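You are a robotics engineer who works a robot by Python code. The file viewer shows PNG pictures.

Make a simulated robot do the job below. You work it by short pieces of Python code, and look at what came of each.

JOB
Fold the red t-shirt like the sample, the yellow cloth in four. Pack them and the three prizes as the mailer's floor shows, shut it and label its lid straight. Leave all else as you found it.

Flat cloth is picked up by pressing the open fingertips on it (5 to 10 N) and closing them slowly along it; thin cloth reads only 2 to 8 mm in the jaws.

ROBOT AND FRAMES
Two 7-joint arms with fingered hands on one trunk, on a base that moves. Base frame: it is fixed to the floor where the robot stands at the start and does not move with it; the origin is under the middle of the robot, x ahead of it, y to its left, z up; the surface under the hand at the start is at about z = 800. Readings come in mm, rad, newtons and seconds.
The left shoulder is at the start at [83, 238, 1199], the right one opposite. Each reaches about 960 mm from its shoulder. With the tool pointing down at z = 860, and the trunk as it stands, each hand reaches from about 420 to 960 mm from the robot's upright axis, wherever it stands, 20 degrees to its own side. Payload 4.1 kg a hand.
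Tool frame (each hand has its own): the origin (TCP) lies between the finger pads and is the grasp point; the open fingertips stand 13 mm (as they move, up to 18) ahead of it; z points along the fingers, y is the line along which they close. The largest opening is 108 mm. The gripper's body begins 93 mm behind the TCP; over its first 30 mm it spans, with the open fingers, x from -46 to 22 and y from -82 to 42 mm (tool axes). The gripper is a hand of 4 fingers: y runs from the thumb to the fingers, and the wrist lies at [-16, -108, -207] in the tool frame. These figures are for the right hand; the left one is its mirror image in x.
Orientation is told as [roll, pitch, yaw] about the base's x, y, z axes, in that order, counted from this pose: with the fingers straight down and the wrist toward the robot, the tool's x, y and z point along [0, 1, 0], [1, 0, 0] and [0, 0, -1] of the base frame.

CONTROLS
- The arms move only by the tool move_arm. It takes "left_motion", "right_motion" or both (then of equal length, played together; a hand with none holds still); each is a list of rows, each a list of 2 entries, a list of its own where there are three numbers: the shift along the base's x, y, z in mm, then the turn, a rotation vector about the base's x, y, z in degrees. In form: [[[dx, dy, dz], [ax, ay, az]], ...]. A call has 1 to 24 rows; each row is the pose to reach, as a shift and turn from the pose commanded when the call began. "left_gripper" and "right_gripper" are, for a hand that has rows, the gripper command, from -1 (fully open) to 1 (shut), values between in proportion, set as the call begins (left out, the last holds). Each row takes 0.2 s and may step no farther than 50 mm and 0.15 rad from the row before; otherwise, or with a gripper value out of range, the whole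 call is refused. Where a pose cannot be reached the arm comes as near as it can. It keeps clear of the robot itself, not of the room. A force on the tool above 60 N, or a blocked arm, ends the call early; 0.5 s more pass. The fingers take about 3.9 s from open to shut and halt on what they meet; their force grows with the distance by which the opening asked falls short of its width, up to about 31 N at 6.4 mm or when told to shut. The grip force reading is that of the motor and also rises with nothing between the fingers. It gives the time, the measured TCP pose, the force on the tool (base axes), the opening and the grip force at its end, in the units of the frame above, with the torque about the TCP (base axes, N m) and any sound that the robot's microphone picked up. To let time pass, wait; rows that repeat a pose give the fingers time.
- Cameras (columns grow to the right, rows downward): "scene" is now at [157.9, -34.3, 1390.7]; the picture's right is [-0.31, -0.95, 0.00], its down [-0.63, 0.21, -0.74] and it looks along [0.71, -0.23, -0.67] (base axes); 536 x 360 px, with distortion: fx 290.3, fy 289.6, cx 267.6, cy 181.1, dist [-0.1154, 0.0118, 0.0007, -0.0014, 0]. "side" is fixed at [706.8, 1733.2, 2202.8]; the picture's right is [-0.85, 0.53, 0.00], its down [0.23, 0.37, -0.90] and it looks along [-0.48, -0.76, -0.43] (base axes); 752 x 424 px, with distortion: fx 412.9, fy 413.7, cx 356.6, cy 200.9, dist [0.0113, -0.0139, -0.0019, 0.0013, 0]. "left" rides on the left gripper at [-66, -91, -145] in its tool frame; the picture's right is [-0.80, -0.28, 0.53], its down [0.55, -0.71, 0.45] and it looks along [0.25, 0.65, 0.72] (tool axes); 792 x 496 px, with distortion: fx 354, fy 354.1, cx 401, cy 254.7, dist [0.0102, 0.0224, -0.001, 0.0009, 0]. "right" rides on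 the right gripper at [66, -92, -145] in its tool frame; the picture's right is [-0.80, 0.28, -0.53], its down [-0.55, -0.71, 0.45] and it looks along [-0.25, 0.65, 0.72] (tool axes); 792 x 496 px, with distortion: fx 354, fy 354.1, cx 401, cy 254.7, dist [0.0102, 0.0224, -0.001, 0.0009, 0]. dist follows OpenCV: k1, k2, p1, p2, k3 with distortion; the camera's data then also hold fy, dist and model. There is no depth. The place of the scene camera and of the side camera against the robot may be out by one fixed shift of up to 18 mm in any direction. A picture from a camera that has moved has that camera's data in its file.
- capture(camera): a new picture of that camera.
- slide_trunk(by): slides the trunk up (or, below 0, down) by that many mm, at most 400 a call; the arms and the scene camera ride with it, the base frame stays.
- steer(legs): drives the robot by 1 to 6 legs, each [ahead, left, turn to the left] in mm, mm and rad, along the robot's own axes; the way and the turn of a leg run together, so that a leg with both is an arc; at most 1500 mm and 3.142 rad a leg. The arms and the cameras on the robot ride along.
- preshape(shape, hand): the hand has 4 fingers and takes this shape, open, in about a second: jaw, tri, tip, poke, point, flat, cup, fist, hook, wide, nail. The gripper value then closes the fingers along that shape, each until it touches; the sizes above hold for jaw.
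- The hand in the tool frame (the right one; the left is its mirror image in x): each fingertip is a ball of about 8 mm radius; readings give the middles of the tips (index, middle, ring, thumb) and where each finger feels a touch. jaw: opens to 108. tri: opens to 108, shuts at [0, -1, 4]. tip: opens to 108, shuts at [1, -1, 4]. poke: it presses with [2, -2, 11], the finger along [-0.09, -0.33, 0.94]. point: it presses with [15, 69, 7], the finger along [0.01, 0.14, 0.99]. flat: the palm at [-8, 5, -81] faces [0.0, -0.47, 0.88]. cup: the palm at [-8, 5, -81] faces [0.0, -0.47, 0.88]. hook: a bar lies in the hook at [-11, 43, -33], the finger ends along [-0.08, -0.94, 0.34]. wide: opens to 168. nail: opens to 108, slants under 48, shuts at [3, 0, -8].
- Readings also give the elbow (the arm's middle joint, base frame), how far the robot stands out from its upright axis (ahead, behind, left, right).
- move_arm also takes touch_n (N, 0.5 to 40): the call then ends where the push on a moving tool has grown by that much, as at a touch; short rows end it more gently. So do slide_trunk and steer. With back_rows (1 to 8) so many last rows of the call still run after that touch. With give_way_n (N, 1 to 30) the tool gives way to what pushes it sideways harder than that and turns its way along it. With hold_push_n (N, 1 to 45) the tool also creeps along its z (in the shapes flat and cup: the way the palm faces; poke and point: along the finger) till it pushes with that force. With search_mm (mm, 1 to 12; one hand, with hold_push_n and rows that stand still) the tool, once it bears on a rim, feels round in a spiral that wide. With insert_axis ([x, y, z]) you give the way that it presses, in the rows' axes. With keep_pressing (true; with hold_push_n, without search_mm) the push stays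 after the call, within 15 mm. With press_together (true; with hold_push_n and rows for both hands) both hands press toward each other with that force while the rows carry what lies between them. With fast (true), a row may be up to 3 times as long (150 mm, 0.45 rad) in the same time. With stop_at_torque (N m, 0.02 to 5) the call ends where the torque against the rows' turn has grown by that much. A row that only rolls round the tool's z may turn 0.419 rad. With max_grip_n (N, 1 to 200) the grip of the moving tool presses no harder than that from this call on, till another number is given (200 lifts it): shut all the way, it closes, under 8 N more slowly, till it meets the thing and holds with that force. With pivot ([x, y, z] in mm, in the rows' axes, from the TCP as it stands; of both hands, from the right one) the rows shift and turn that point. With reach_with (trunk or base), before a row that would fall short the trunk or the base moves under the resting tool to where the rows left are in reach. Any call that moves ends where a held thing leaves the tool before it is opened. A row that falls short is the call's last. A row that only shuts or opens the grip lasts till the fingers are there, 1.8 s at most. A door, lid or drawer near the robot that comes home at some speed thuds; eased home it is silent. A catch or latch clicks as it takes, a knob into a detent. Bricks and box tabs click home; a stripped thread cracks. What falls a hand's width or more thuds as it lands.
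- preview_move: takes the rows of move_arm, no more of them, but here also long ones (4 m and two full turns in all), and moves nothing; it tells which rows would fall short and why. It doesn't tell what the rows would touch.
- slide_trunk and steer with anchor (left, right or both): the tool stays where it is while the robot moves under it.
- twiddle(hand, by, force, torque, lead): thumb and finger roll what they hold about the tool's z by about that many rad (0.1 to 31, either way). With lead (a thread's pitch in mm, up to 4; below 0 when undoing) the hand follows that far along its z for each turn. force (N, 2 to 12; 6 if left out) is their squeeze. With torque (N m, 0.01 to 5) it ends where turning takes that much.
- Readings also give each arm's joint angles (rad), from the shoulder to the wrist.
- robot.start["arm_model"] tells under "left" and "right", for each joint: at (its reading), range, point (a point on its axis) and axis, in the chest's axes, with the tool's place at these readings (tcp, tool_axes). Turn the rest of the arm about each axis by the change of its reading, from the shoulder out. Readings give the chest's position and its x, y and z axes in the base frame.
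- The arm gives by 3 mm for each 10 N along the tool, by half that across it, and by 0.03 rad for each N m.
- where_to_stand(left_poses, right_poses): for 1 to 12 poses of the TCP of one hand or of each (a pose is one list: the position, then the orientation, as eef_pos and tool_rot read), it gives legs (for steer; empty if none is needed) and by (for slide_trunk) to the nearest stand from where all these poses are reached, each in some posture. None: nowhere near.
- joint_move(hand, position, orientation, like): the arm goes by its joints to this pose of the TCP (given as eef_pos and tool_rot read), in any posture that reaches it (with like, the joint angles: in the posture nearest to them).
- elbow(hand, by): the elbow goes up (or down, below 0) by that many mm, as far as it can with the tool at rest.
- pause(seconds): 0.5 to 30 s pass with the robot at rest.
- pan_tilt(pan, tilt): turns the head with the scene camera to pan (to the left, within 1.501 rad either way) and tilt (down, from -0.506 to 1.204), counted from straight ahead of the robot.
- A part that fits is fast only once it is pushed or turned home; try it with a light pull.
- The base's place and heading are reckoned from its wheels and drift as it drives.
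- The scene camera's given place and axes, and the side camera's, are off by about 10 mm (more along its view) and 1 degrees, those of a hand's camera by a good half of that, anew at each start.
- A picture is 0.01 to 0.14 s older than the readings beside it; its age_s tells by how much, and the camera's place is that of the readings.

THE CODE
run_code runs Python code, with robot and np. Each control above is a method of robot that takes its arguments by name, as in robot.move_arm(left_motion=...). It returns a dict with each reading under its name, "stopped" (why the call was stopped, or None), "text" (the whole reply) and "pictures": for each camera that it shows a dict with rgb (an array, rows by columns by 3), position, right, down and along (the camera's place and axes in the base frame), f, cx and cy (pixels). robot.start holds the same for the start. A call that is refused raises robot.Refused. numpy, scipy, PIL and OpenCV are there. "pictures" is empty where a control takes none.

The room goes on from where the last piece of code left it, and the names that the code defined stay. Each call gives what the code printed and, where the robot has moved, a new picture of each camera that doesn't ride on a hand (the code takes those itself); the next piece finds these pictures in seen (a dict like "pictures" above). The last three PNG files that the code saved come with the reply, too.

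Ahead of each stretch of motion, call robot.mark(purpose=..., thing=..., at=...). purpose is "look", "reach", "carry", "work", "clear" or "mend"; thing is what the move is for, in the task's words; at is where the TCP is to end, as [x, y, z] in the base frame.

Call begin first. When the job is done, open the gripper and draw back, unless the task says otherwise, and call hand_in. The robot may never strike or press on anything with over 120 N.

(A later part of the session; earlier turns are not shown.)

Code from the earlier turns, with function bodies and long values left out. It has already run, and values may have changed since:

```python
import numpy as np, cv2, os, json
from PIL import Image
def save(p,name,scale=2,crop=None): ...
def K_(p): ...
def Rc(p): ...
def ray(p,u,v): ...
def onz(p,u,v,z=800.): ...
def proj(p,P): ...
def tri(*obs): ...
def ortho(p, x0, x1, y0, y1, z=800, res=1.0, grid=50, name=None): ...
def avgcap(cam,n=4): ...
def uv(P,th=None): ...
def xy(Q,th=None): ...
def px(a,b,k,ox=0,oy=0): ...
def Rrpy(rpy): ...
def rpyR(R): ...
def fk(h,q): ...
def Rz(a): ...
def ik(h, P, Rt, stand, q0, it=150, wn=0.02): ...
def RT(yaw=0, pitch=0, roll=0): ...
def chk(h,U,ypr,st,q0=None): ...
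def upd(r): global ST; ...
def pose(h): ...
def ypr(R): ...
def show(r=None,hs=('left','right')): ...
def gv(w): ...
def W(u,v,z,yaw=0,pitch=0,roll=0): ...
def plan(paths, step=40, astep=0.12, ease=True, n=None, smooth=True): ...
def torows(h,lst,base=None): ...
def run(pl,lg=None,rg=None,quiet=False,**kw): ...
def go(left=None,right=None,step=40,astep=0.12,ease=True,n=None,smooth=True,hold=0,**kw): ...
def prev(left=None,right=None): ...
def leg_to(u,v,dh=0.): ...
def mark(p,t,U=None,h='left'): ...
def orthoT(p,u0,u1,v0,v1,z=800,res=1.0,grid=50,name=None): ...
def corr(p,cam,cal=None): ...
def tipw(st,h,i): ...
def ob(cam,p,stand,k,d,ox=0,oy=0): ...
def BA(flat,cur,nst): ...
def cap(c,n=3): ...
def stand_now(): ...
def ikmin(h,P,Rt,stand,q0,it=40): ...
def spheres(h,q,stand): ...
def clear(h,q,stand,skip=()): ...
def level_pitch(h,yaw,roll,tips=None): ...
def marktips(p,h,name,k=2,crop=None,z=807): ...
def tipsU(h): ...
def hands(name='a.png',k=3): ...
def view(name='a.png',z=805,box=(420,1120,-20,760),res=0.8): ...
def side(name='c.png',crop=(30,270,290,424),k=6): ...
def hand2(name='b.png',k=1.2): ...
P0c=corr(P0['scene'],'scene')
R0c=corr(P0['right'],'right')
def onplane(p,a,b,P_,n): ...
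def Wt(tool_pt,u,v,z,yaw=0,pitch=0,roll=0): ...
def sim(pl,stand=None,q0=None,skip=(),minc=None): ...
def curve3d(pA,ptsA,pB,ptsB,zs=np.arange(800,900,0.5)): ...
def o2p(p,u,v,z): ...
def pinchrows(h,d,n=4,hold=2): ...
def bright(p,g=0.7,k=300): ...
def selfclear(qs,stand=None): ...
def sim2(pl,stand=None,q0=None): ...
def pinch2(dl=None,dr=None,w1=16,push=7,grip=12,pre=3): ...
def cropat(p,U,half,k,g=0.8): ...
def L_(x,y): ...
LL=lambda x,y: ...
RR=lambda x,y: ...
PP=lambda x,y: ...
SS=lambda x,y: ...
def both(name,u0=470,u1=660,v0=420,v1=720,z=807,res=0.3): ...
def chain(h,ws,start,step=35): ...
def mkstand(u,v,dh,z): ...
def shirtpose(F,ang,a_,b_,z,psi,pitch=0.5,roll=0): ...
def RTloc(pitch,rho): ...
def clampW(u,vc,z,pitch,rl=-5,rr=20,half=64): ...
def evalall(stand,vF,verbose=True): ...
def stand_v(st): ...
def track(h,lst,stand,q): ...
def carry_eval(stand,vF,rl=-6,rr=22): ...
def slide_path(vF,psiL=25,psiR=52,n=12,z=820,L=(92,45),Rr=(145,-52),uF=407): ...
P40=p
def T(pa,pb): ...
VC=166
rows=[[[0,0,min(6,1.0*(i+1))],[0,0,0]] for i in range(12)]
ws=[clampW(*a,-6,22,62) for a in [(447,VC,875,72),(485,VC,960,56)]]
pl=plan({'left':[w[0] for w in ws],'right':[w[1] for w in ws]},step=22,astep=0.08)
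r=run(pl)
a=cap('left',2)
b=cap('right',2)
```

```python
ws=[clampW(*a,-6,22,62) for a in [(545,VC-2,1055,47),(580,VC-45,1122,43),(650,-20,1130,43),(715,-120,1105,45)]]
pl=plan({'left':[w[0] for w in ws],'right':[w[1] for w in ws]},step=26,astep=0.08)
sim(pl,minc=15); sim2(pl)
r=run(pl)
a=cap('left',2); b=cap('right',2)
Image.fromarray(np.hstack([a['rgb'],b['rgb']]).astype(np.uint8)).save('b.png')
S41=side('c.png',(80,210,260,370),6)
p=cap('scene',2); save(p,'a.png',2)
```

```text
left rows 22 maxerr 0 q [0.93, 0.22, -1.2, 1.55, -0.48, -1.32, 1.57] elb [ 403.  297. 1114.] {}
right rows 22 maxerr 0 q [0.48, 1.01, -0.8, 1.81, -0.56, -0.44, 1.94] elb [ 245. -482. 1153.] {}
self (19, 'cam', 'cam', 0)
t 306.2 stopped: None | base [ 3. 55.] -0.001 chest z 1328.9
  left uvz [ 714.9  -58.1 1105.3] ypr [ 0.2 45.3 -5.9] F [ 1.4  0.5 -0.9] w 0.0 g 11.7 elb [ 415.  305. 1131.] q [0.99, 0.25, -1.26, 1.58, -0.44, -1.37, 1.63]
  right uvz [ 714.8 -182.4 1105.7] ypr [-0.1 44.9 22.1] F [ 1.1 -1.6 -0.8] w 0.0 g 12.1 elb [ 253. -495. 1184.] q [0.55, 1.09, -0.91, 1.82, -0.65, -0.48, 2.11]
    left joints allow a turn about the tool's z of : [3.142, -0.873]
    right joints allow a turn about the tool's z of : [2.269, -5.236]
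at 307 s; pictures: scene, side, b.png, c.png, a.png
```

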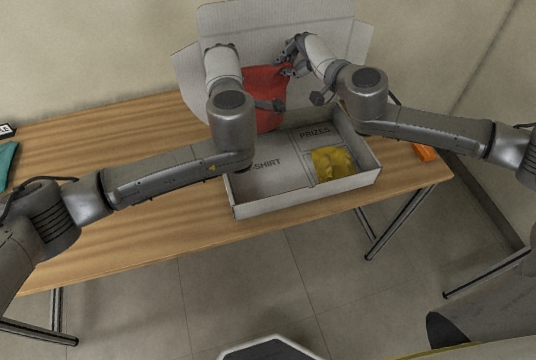

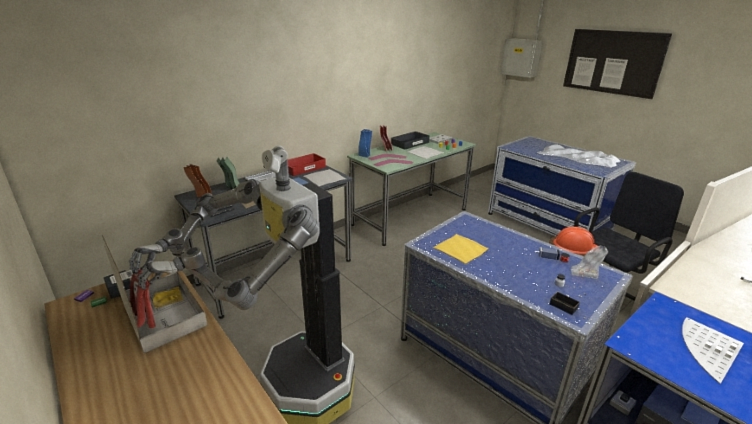

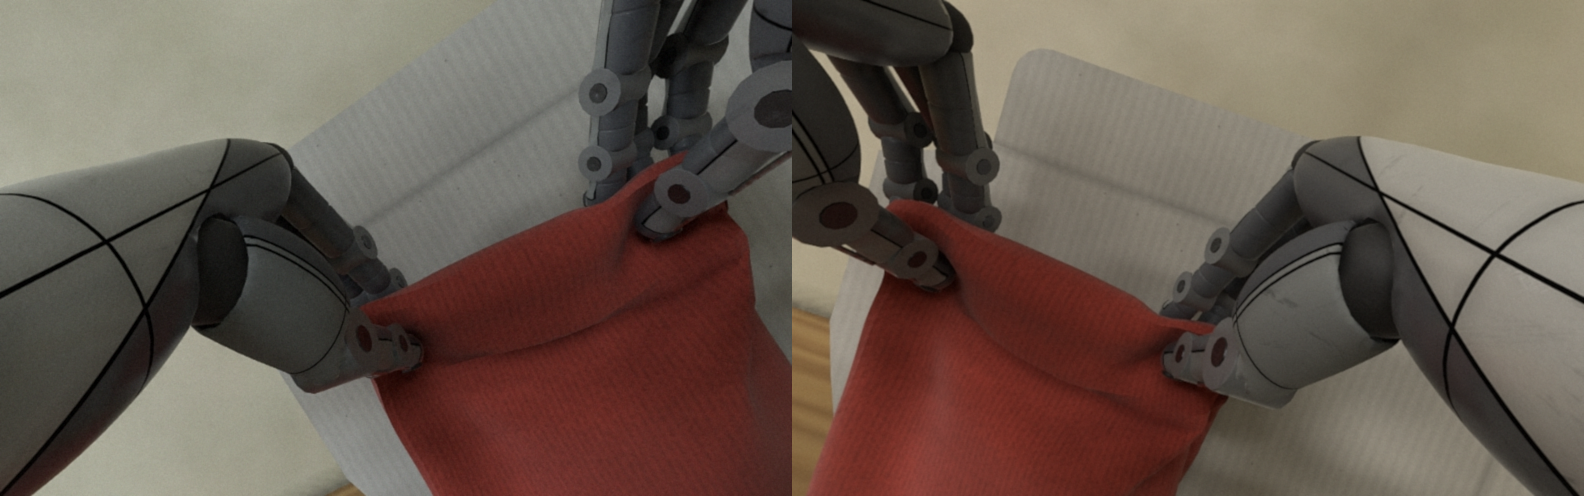

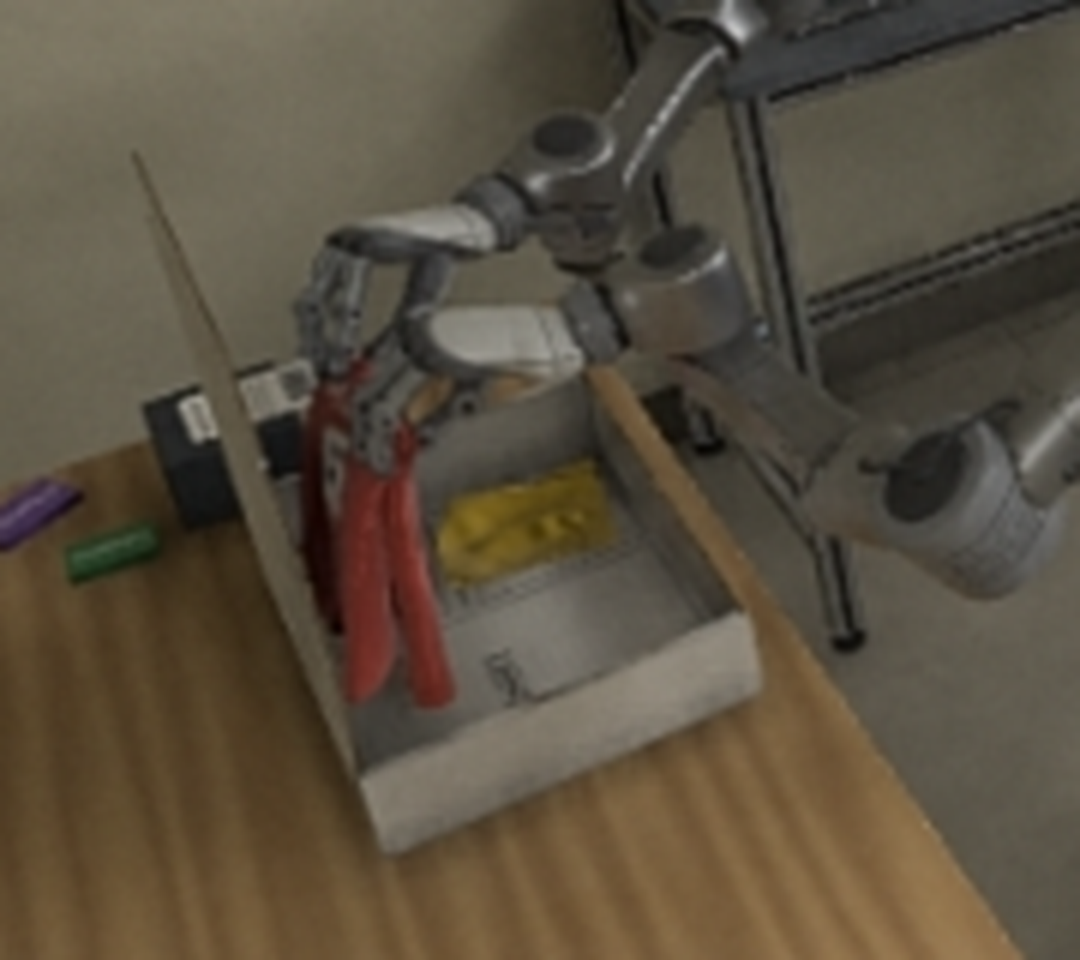

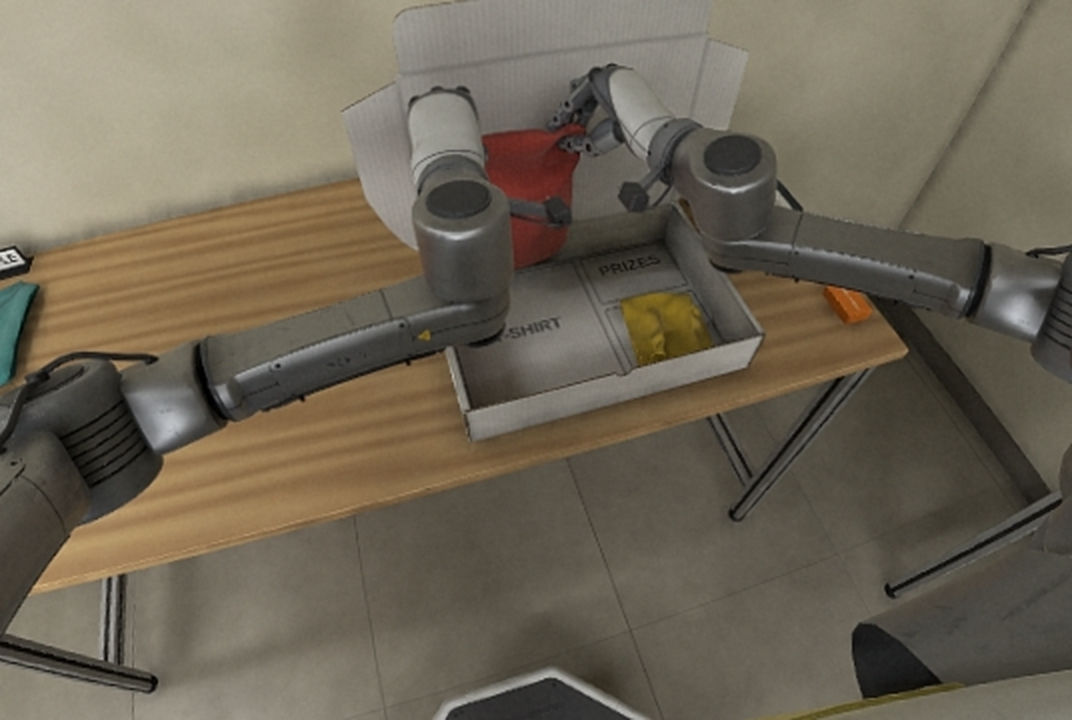

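```python
def onv(p,x,y,v):
    d=uv(ray(p,x,y)*1000)/1000; o=uv(np.array(p['position'],float)); return (o+d*(v-o[1])/d[1]).round(1)
def onu(p,x,y,u):
    d=uv(ray(p,x,y)*1000)/1000; o=uv(np.array(p['position'],float)); return (o+d*(u-o[0])/d[0]).round(1)
for nm,q_,v_ in [('hem near',(452,695),-30),('hem',(420,706),-30),('collar',(358,700),-35),('collar far',(335,630),-200),('box FL top',(748,612),7),('box FL bot',(762,688),7),('box BL top',(360,775),7),('box BL bot',(392,852),7),('ring tip',(378,462),-32),('hem mid',(420,570),-30),('collar mid',(345,570),-30)]:
    print(nm,onv(S41,*px(*q_,6,80,210),v_))
```

```text
hem near [711.5 -30.  894.4]
hem [733.6 -30.  896.1]
collar [770.5 -35.  918.9]
collar far [ 761.7 -200.   866.3]
box FL top [502.    7.  888.7]
box FL bot [503.    7.  811.9]
box BL top [785.3   7.  887.1]
box BL bot [779.9   7.  808.9]
ring tip [ 717.4  -32.  1110.9]
hem mid [ 710.1  -30.  1011.7]
collar mid [ 755.7  -30.  1034.9]
at 307 s; pictures: none, as the robot has not moved
```

```python
ws=[clampW(*a,-6,22,62) for a in [(745,-120,1062,45),(750,-120,1024,45),(718,-120,996,42),(680,-120,962,33)]]
pl=plan({'left':[w[0] for w in ws],'right':[w[1] for w in ws]},step=16,astep=0.08)
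sim(pl,minc=12); sim2(pl)
r=run(pl)
a=cap('left',2); b=cap('right',2)
Image.fromarray(np.hstack([a['rgb'],b['rgb']]).astype(np.uint8)).save('b.png')
S41=side('c.png',(80,210,260,370),6)
p=cap('scene',2); save(p,'a.png',4,(160,20,420,240))
```

```text
left rows 14 maxerr 0 q [0.81, 0.19, -1.3, 1.44, -0.42, -1.26, 1.68] elb [ 369.  297. 1073.] {'lid': (35, 'hand', 6), 'wing_hi': (35, 'hand', 6)}
right rows 14 maxerr 0 q [0.39, 0.94, -0.9, 1.68, -0.62, -0.38, 2.01] elb [ 222. -469. 1117.] {'lid': (29, 'hand', 6), 'wing_hi': (29, 'hand', 6)}
self (19, 'cam', 'cam', 0)
t 310.7 stopped: None | base [ 3. 55.] -0.001 chest z 1328.2
  left uvz [680.  -58.6 961.6] ypr [ 0.  32.9 -6. ] F [ 1.4 -0.3  0. ] w 0.0 g 11.6 elb [ 377.  303. 1081.] q [0.84, 0.21, -1.34, 1.47, -0.39, -1.29, 1.71]
  right uvz [ 679.1 -182.   961.3] ypr [-0.2 32.9 22.1] F [ 0.8 -1.1  1. ] w 0.0 g 11.8 elb [ 229. -477. 1133.] q [0.43, 0.99, -0.96, 1.7, -0.68, -0.41, 2.13]
    left joints allow a turn about the tool's z of : [3.491, -0.873]
    right joints allow a turn about the tool's z of : [2.443, -5.236]
at 311 s; pictures: scene, side, b.png, c.png, a.png
```

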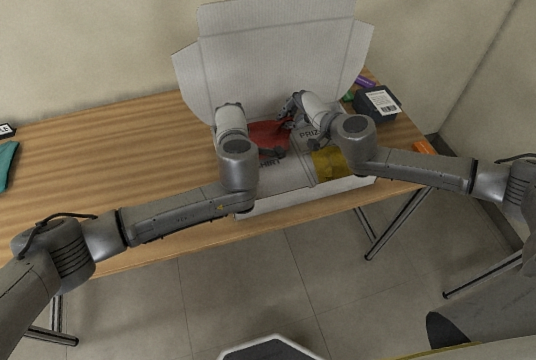

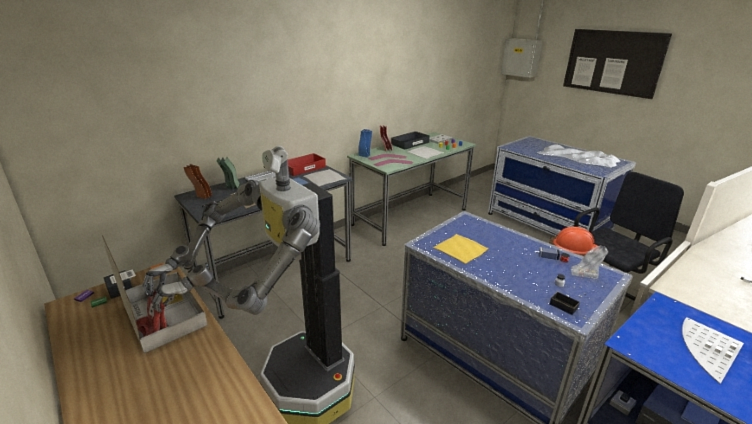

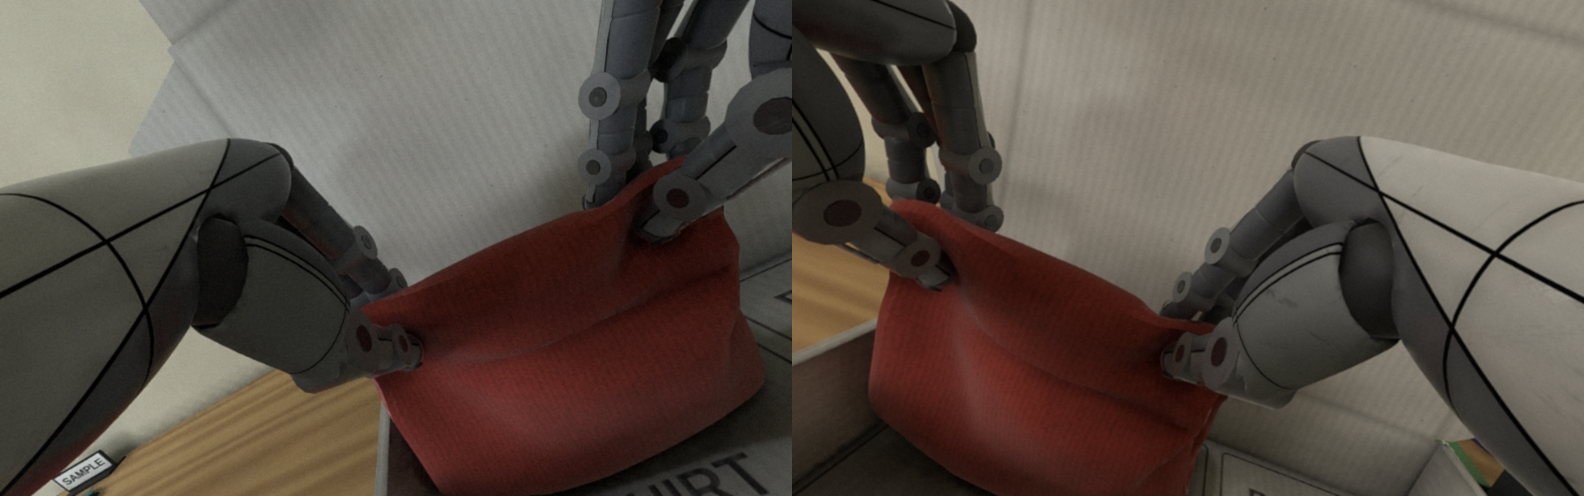

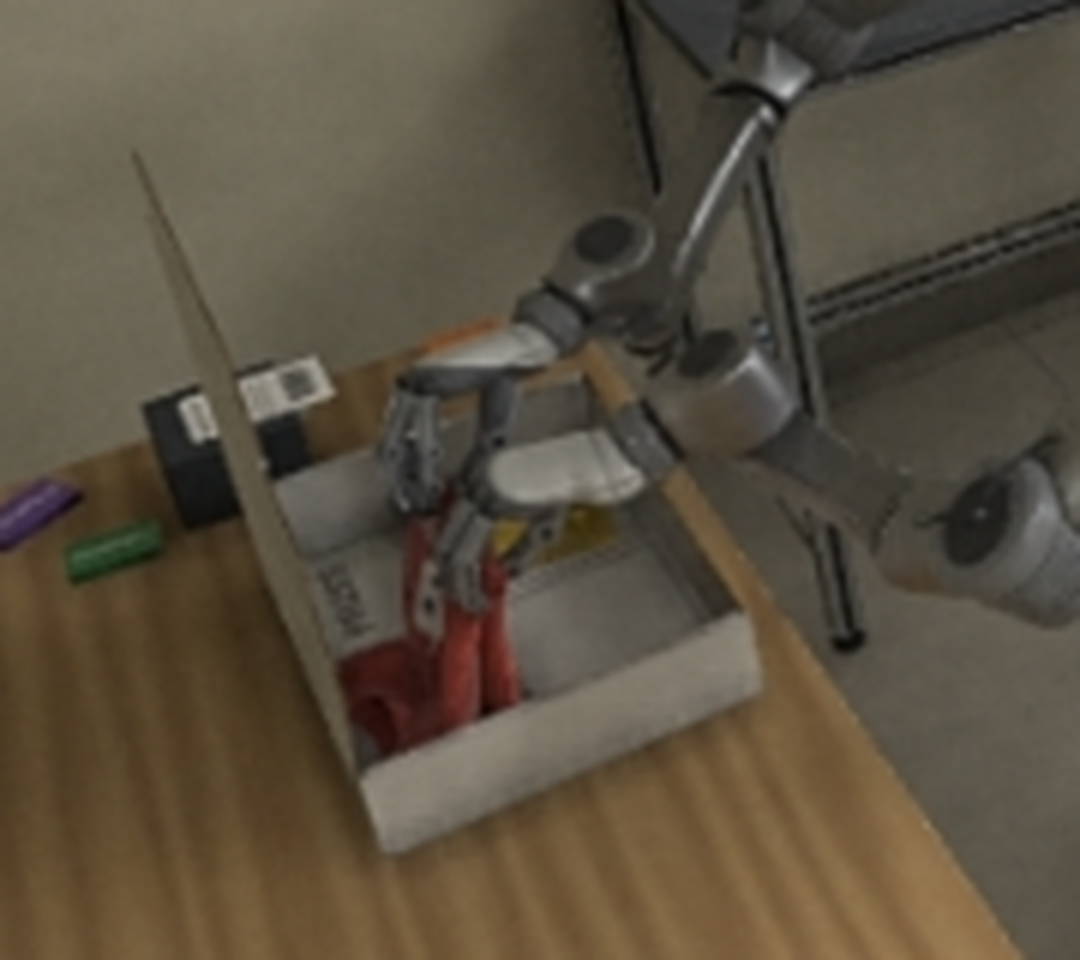

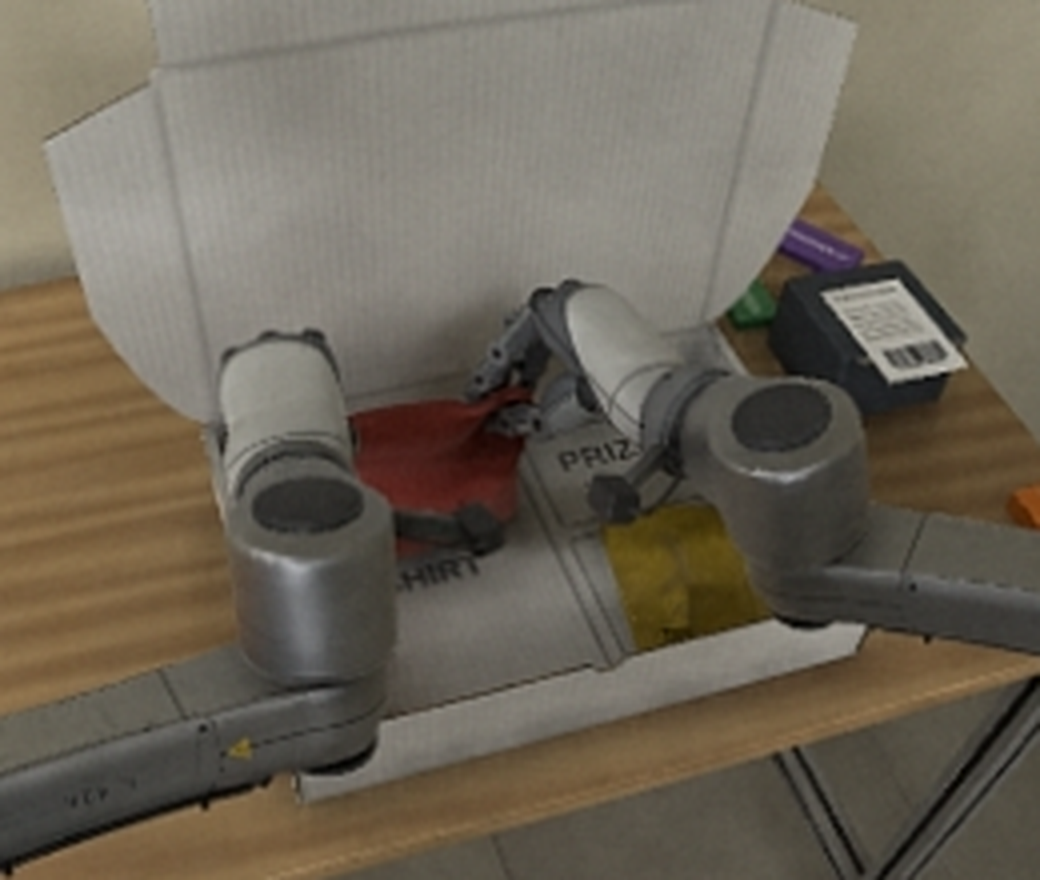

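```python
ws=[clampW(*a,-6,22,62) for a in [(628,-120,910,20),(590,-120,870,9),(568,-120,843,3)]]
pl=plan({'left':[w[0] for w in ws],'right':[w[1] for w in ws]},step=16,astep=0.08)
sim(pl,minc=10); sim2(pl)
r=run(pl)
a=cap('left',2); b=cap('right',2)
Image.fromarray(np.hstack([a['rgb'],b['rgb']]).astype(np.uint8)).save('b.png')
S41=side('c.png',(100,240,240,360),7)
p=cap('scene',2); save(p,'a.png',4,(160,60,420,260))
```

```text
left rows 12 maxerr 0 q [0.69, 0.16, -1.3, 1.54, -0.0, -1.36, 1.55] elb [ 333.  297. 1038.] {'wL': (16, 'hand', 11), 'wF': (35, 'hand', 11)}
right rows 12 maxerr 0 q [0.57, 1.1, -1.38, 1.83, -0.07, -0.49, 1.93] elb [ 246. -495. 1177.] {'wF': (27, 'hand', 11)}
self (18, 'cam', 'cam', 0)
t 313.9 stopped: None | base [ 3. 55.] -0.001 chest z 1329.1
  left uvz [567.6 -57.9 843.5] ypr [-0.1  3.  -5.9] F [3.1 0.3 1.8] w 0.0 g 11.8 elb [ 337.  302. 1042.] q [0.7, 0.17, -1.32, 1.56, 0.0, -1.37, 1.57]
  right uvz [ 568.2 -181.8  843.3] ypr [-0.1  3.2 22.2] F [1.8 0.1 0.2] w 0.0 g 11.5 elb [ 252. -496. 1187.] q [0.61, 1.11, -1.43, 1.83, -0.14, -0.49, 2.02]
    left joints allow a turn about the tool's z of : [2.967, -0.873]
    right joints allow a turn about the tool's z of : [2.269, -6.283]
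at 314 s; pictures: scene, side, b.png, c.png, a.png
```

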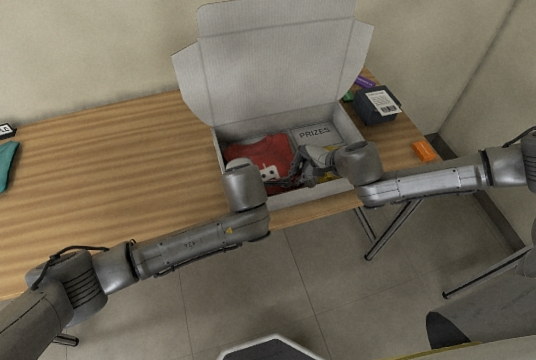

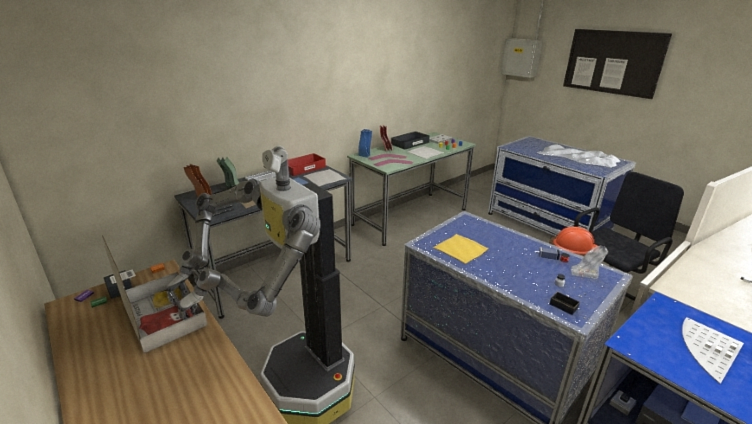

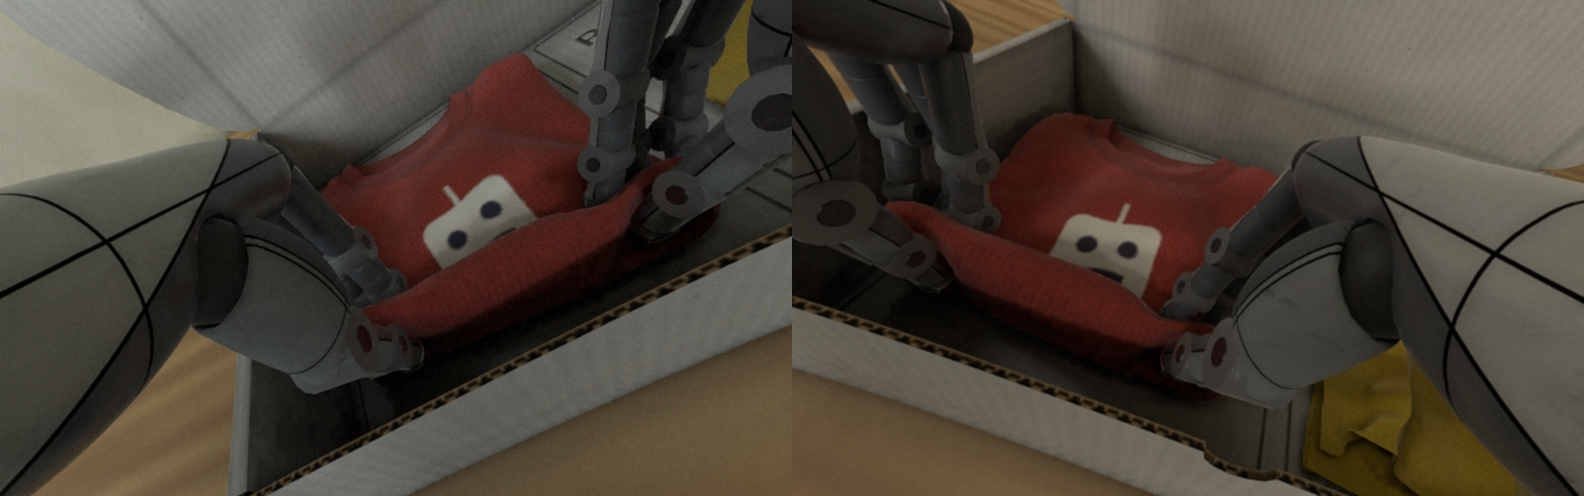

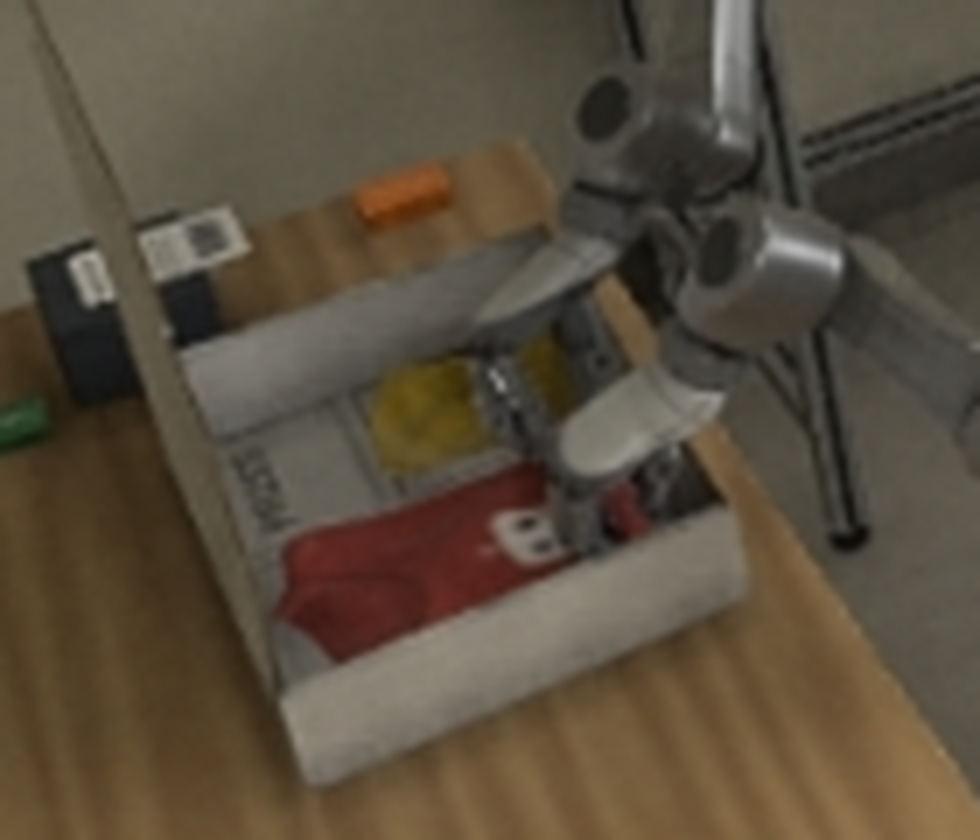

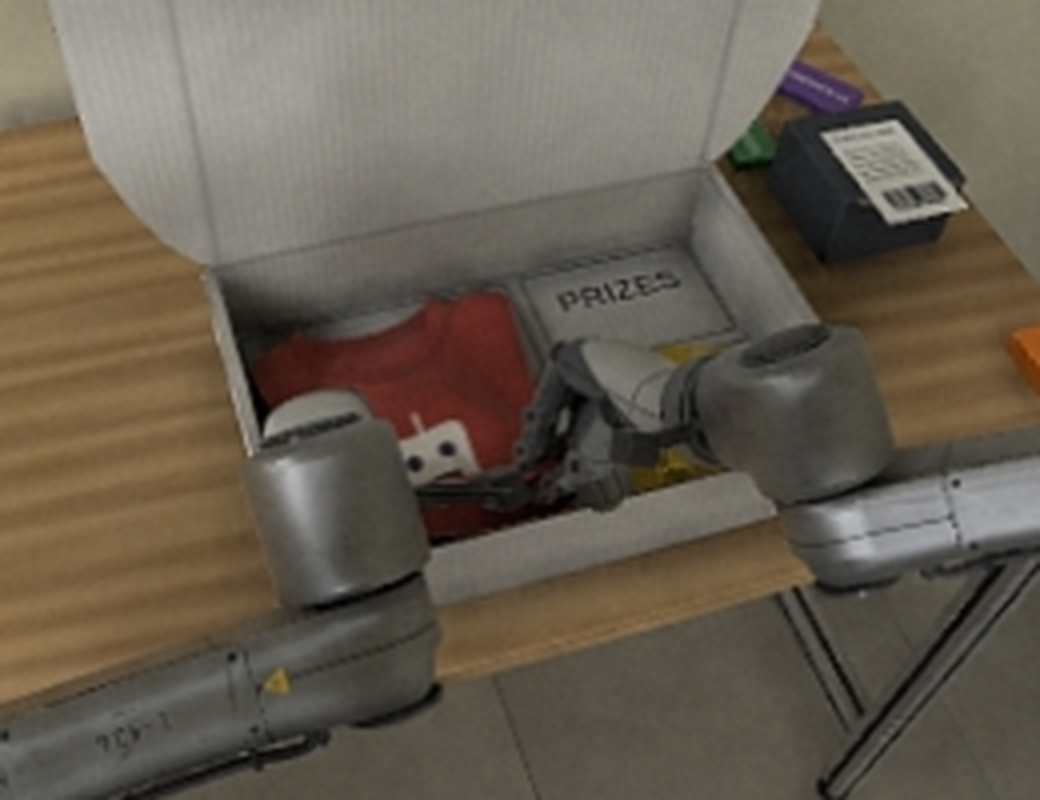

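```python
A42,B42=a,b
print([uv(tri((a,*pa),(b,*pb))[0]) for pa,pb in [((449,98),(1219-792,162)),((352,167),(1113-792,121)),((489,210),(1127-792,249)),((457,240),(1087-792,244))]])
mark('clear','red t-shirt',[575,-58,925])
ws=[clampW(*a_,-6,22,62) for a_ in [(573,-120,843,3)]]
pl=plan({'left':[w[0] for w in ws],'right':[w[1] for w in ws]},n=5,ease=False)
r=run(pl,lg=gv(26),rg=gv(26))
ws=[clampW(*a_,-6,22,62) for a_ in [(568,-120,868,0),(560,-120,885,-2),(560,-120,925,0)]]
pl=plan({'left':[w[0] for w in ws],'right':[w[1] for w in ws]},step=14)
r=run(pl)
a=cap('left',2); b=cap('right',2)
Image.fromarray(np.hstack([a['rgb'],b['rgb']]).astype(np.uint8)).save('b.png')
S41=side('c.png',(100,240,240,360),7)
p=cap('scene',2); save(p,'a.png',4,(160,60,420,260))
```

```text
[array([ 748.4, -159. ,  827.7]), array([756. , -55.8, 823.4]), array([ 609.7, -131. ,  834. ]), array([ 607. , -106.6,  828.7])]
t 315.7 stopped: None | base [ 3. 55.] -0.001 chest z 1329.1
  left uvz [573.2 -58.1 842.5] ypr [-0.1  2.9 -5.9] F [-0.1 -0.5  1.7] w 25.8 g 0.0 elb [ 338.  300. 1043.] q [0.71, 0.17, -1.31, 1.54, 0.01, -1.36, 1.57]
  right uvz [ 573.1 -181.8  842.9] ypr [-0.1  2.9 21.7] F [ 0.3 -0.5  0.8] w 22.4 g 6.2 elb [ 257. -494. 1189.] q [0.62, 1.11, -1.44, 1.82, -0.11, -0.49, 2.0]
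    left joints allow a turn about the tool's z of : [2.793, -0.873]
    right joints allow a turn about the tool's z of : [2.269, -6.283]
t 317.0 stopped: stopped in row 4 (right hand): the held thing left the tool; the commanded pose is now the measured one | base [ 3. 55.] -0.001 chest z 1328.5
  left uvz [560.7 -57.8 886.7] ypr [ 0.1 -1.6 -6.3] F [3.5 0.7 0. ] w 25.8 g 0.1 elb [ 351.  302. 1054.] q [0.74, 0.18, -1.25, 1.68, 0.14, -1.5, 1.52]
  right uvz [ 561.  -181.9  887.6] ypr [ 0.2 -1.6 22.1] F [ 1.3 -0.2  0.6] w 27.4 g 0.0 elb [ 270. -506. 1240.] q [0.77, 1.21, -1.54, 1.98, 0.09, -0.54, 1.95]
    left joints allow a turn about the tool's z of : [1.396, -0.873]
    right joints allow a turn about the tool's z of : [1.92, -6.283]
    stopped in row 4 (right hand) : the held thing left the tool; the commanded pose is now the measured one
at 317 s; pictures: scene, side, b.png, c.png, a.png
```

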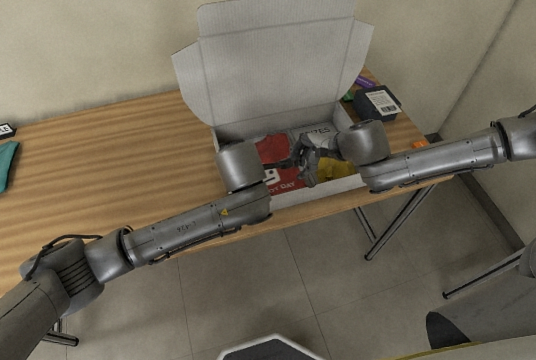

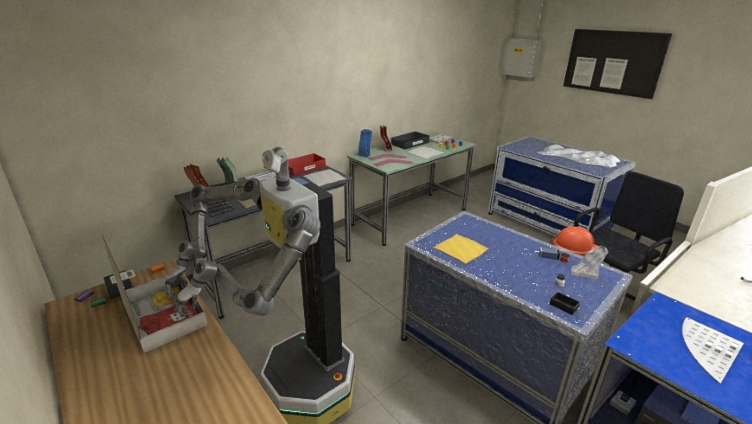

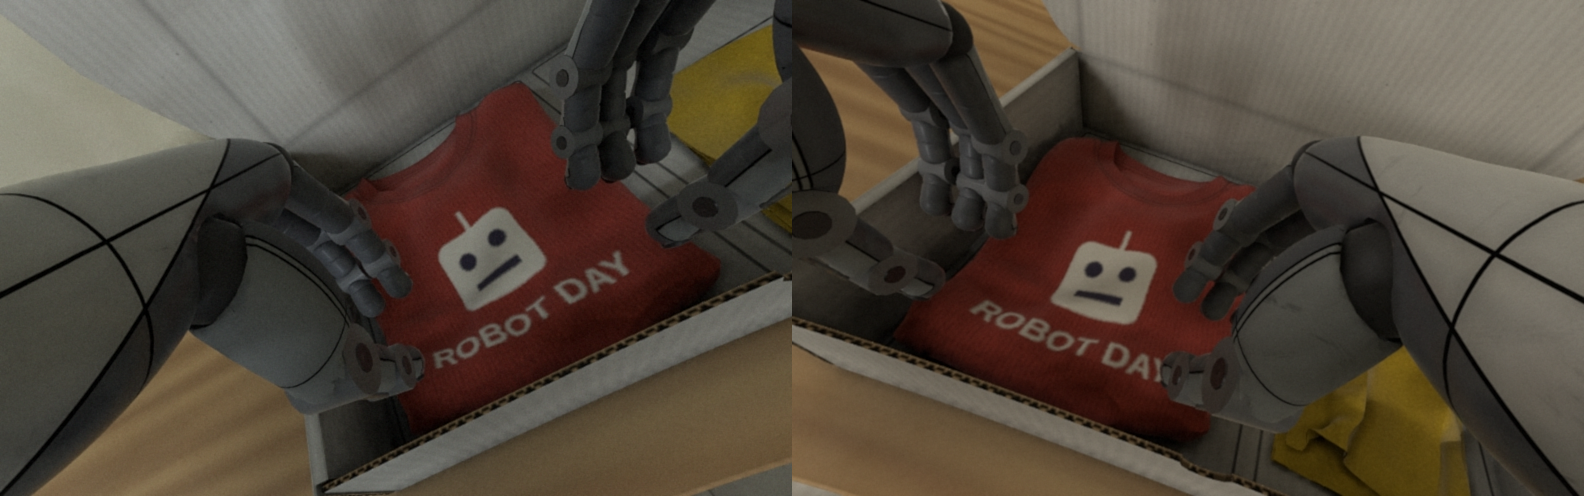

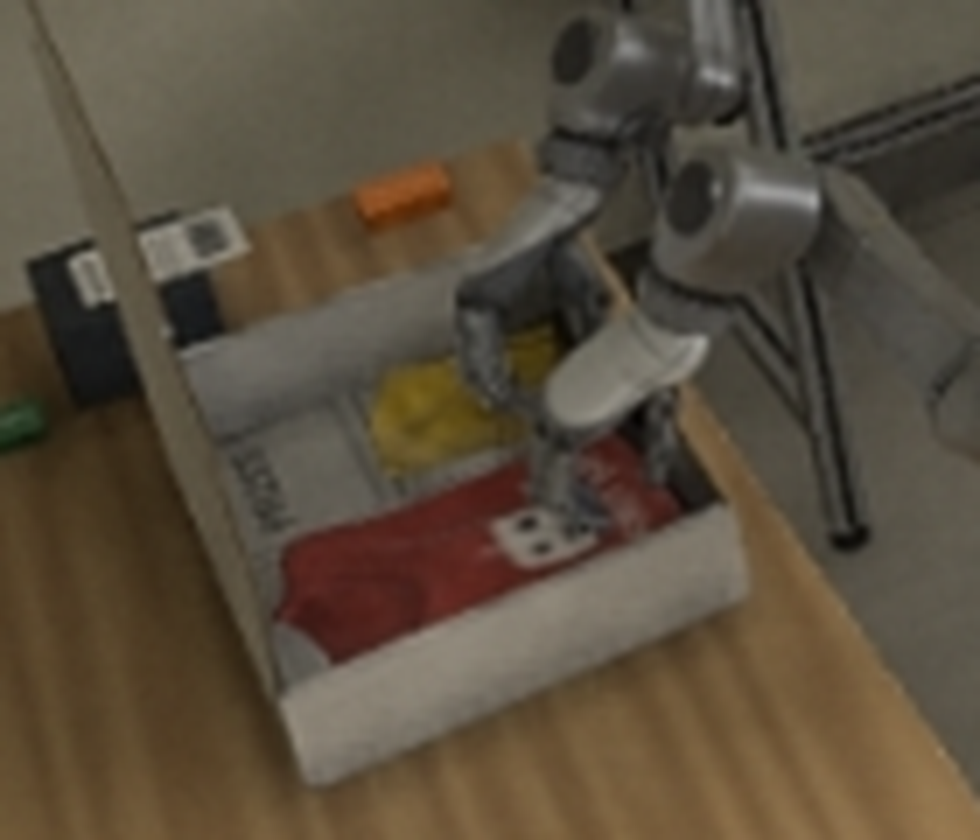

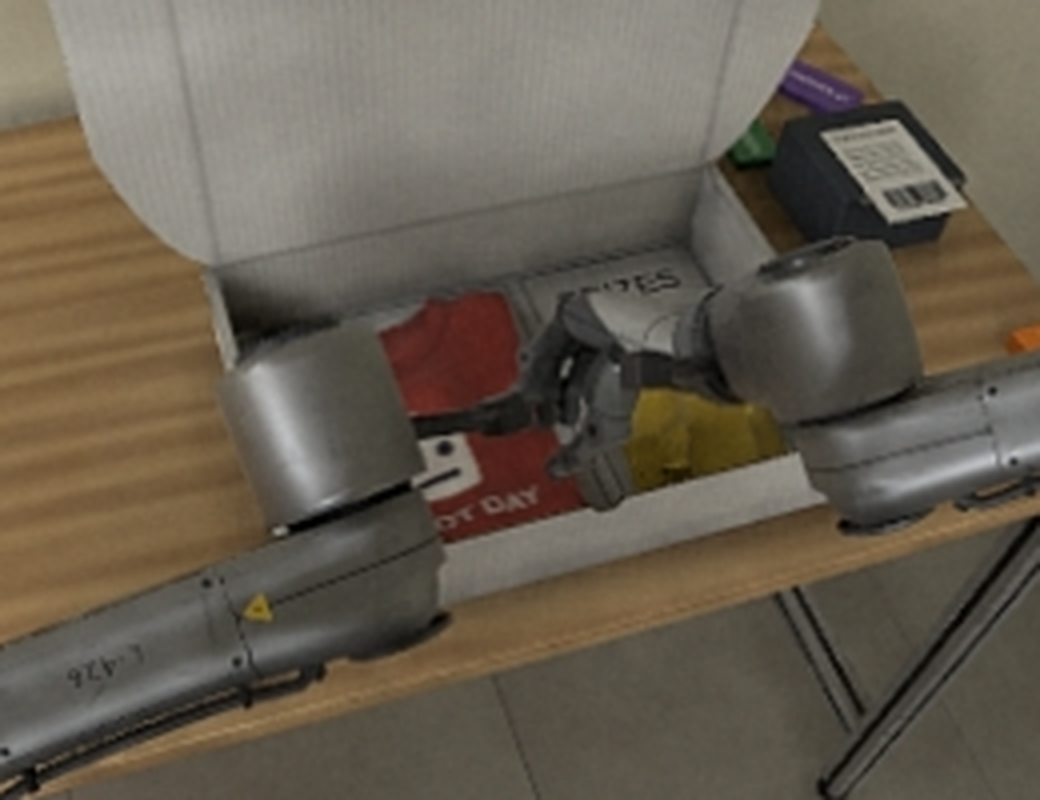

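```python
a,b=both('a.png',490,800,-410,20,818,0.45)
A43,B43=a,b
save(bright(b,0.7,300),'b.png',3,(300,300,792,496))
save(bright(a,0.7,300),'c.png',3,(350,200,792,496))
```

```text
at 317 s; pictures: a.png, b.png, c.png
```

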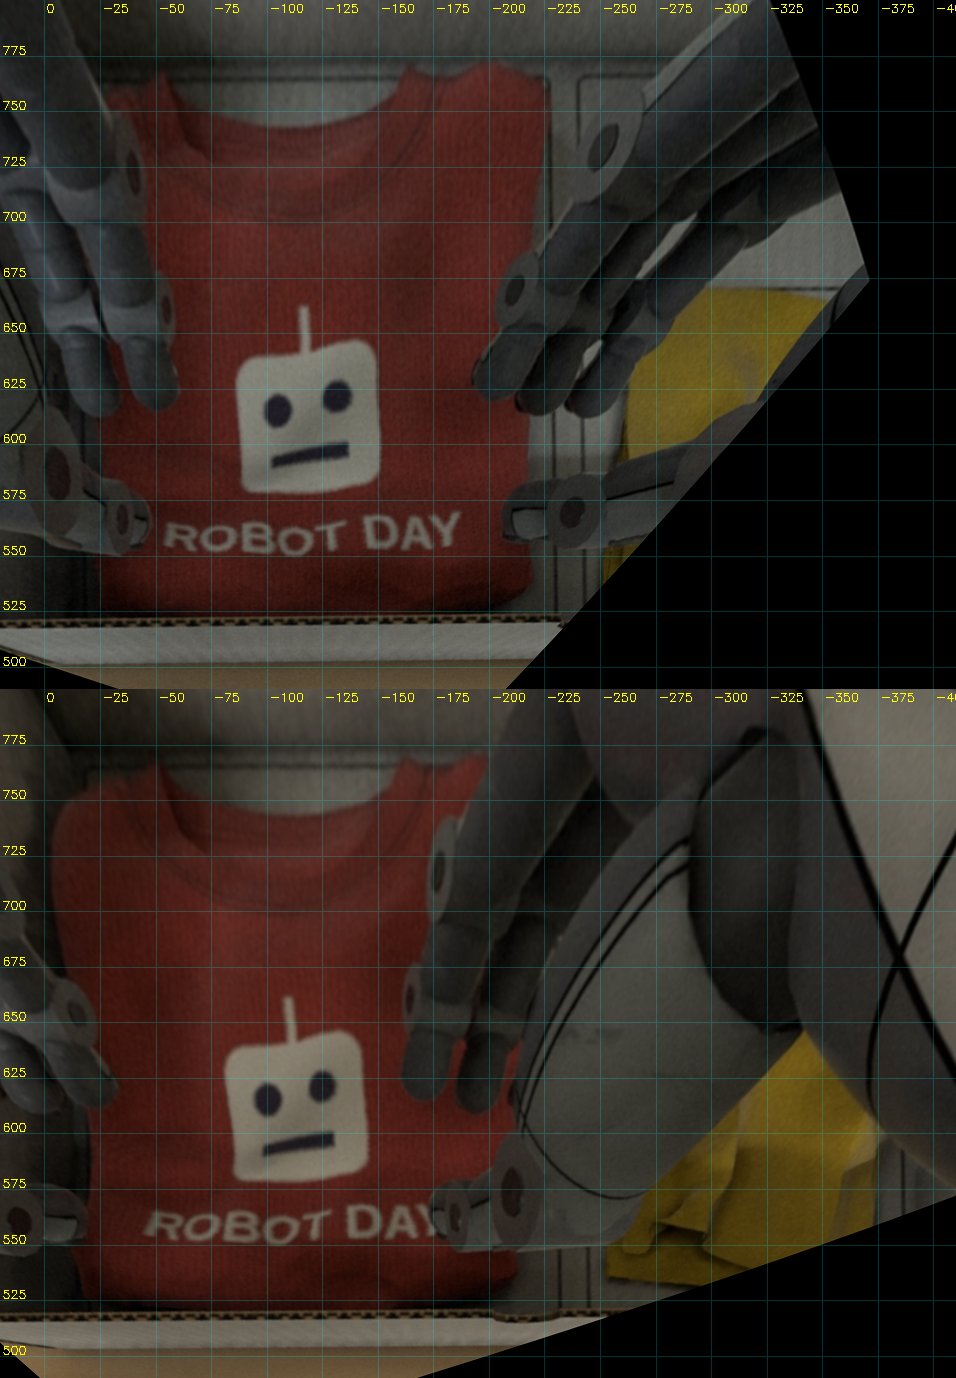

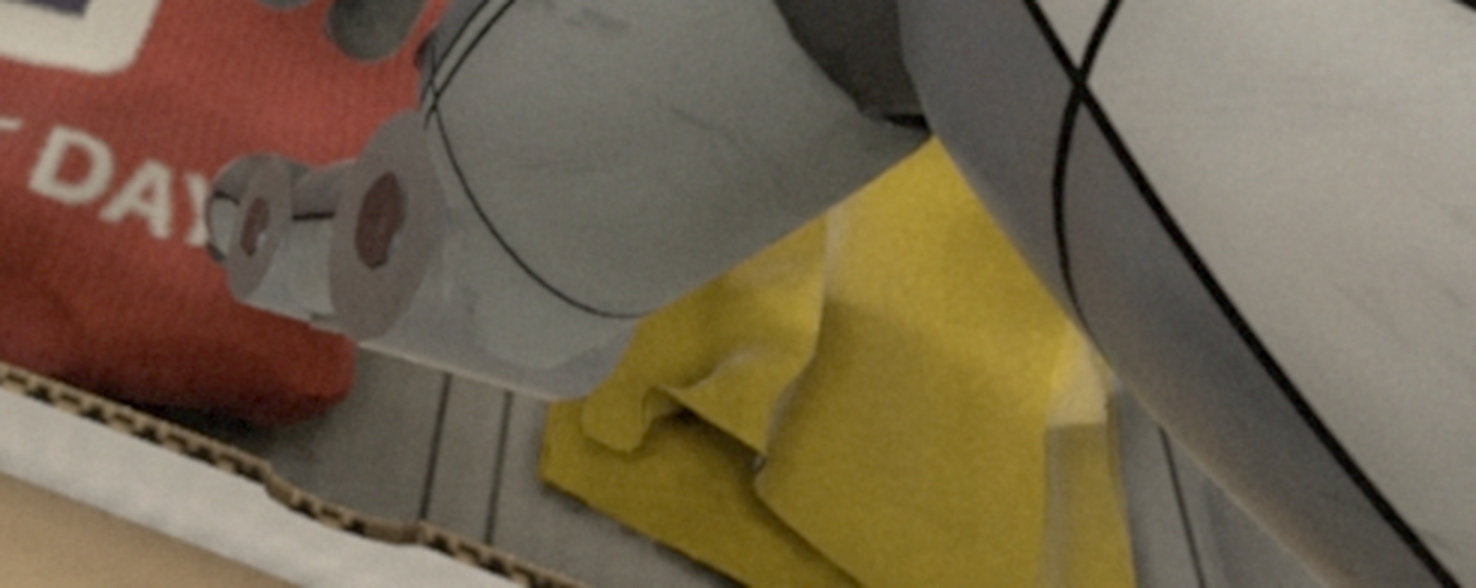

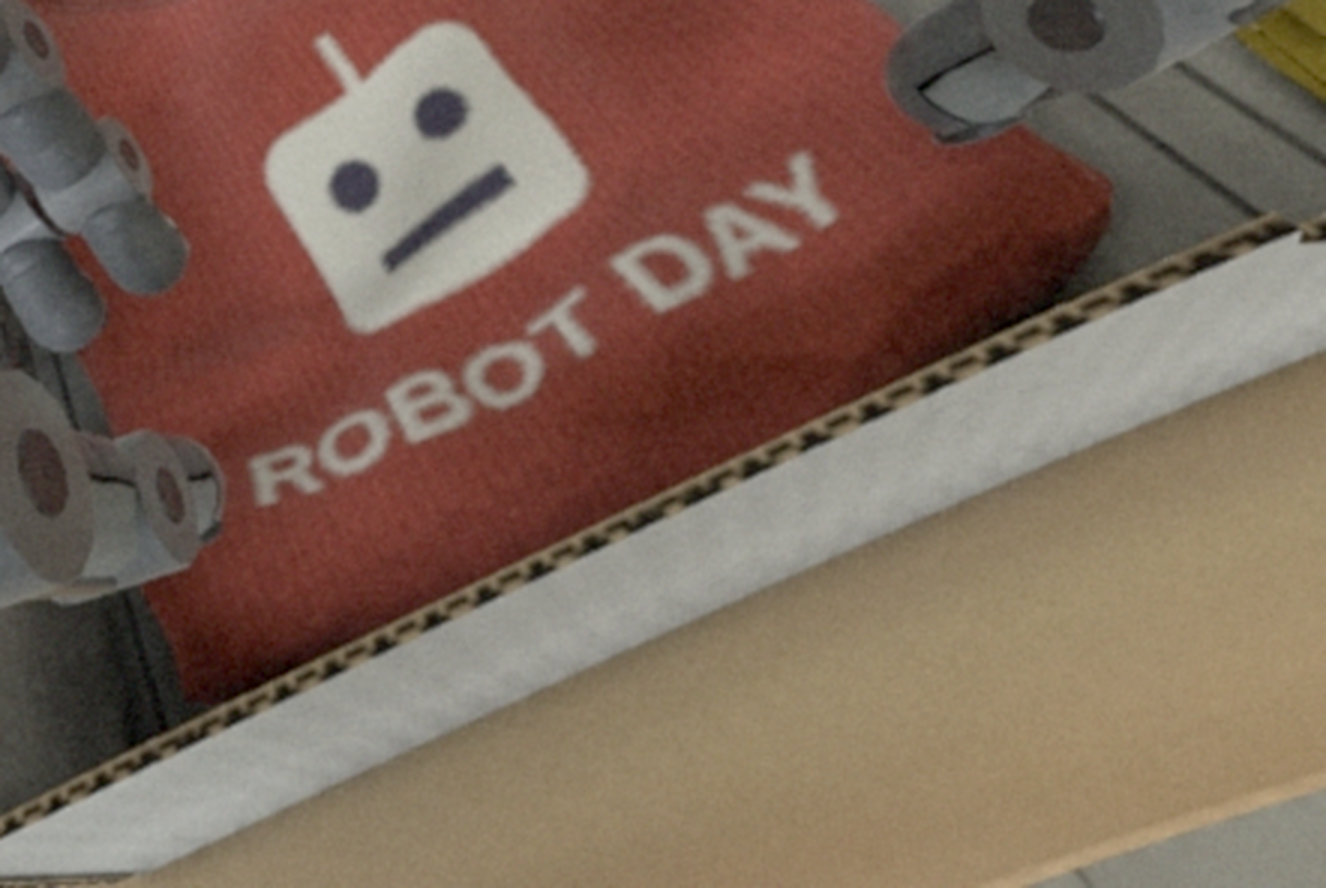

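```python
save(P40,'a.png',8,(335,55,465,185))
S44=cap('side',6); save(S44,'b.png',10,(55,250,185,330))
save(R0c,'c.png',1.6)
print(uv(P40['position']),uv(P0c['position']),uv(R0c['position']),uv(S44['position']))
```

```text
[ 145.9   23.7 1494.3] [ 155.7  -56.8 1383.4] [ 461.  -309.6 1058.7] [ 876.  1655.7 2203.8]
at 317 s; pictures: a.png, b.png, c.png
```

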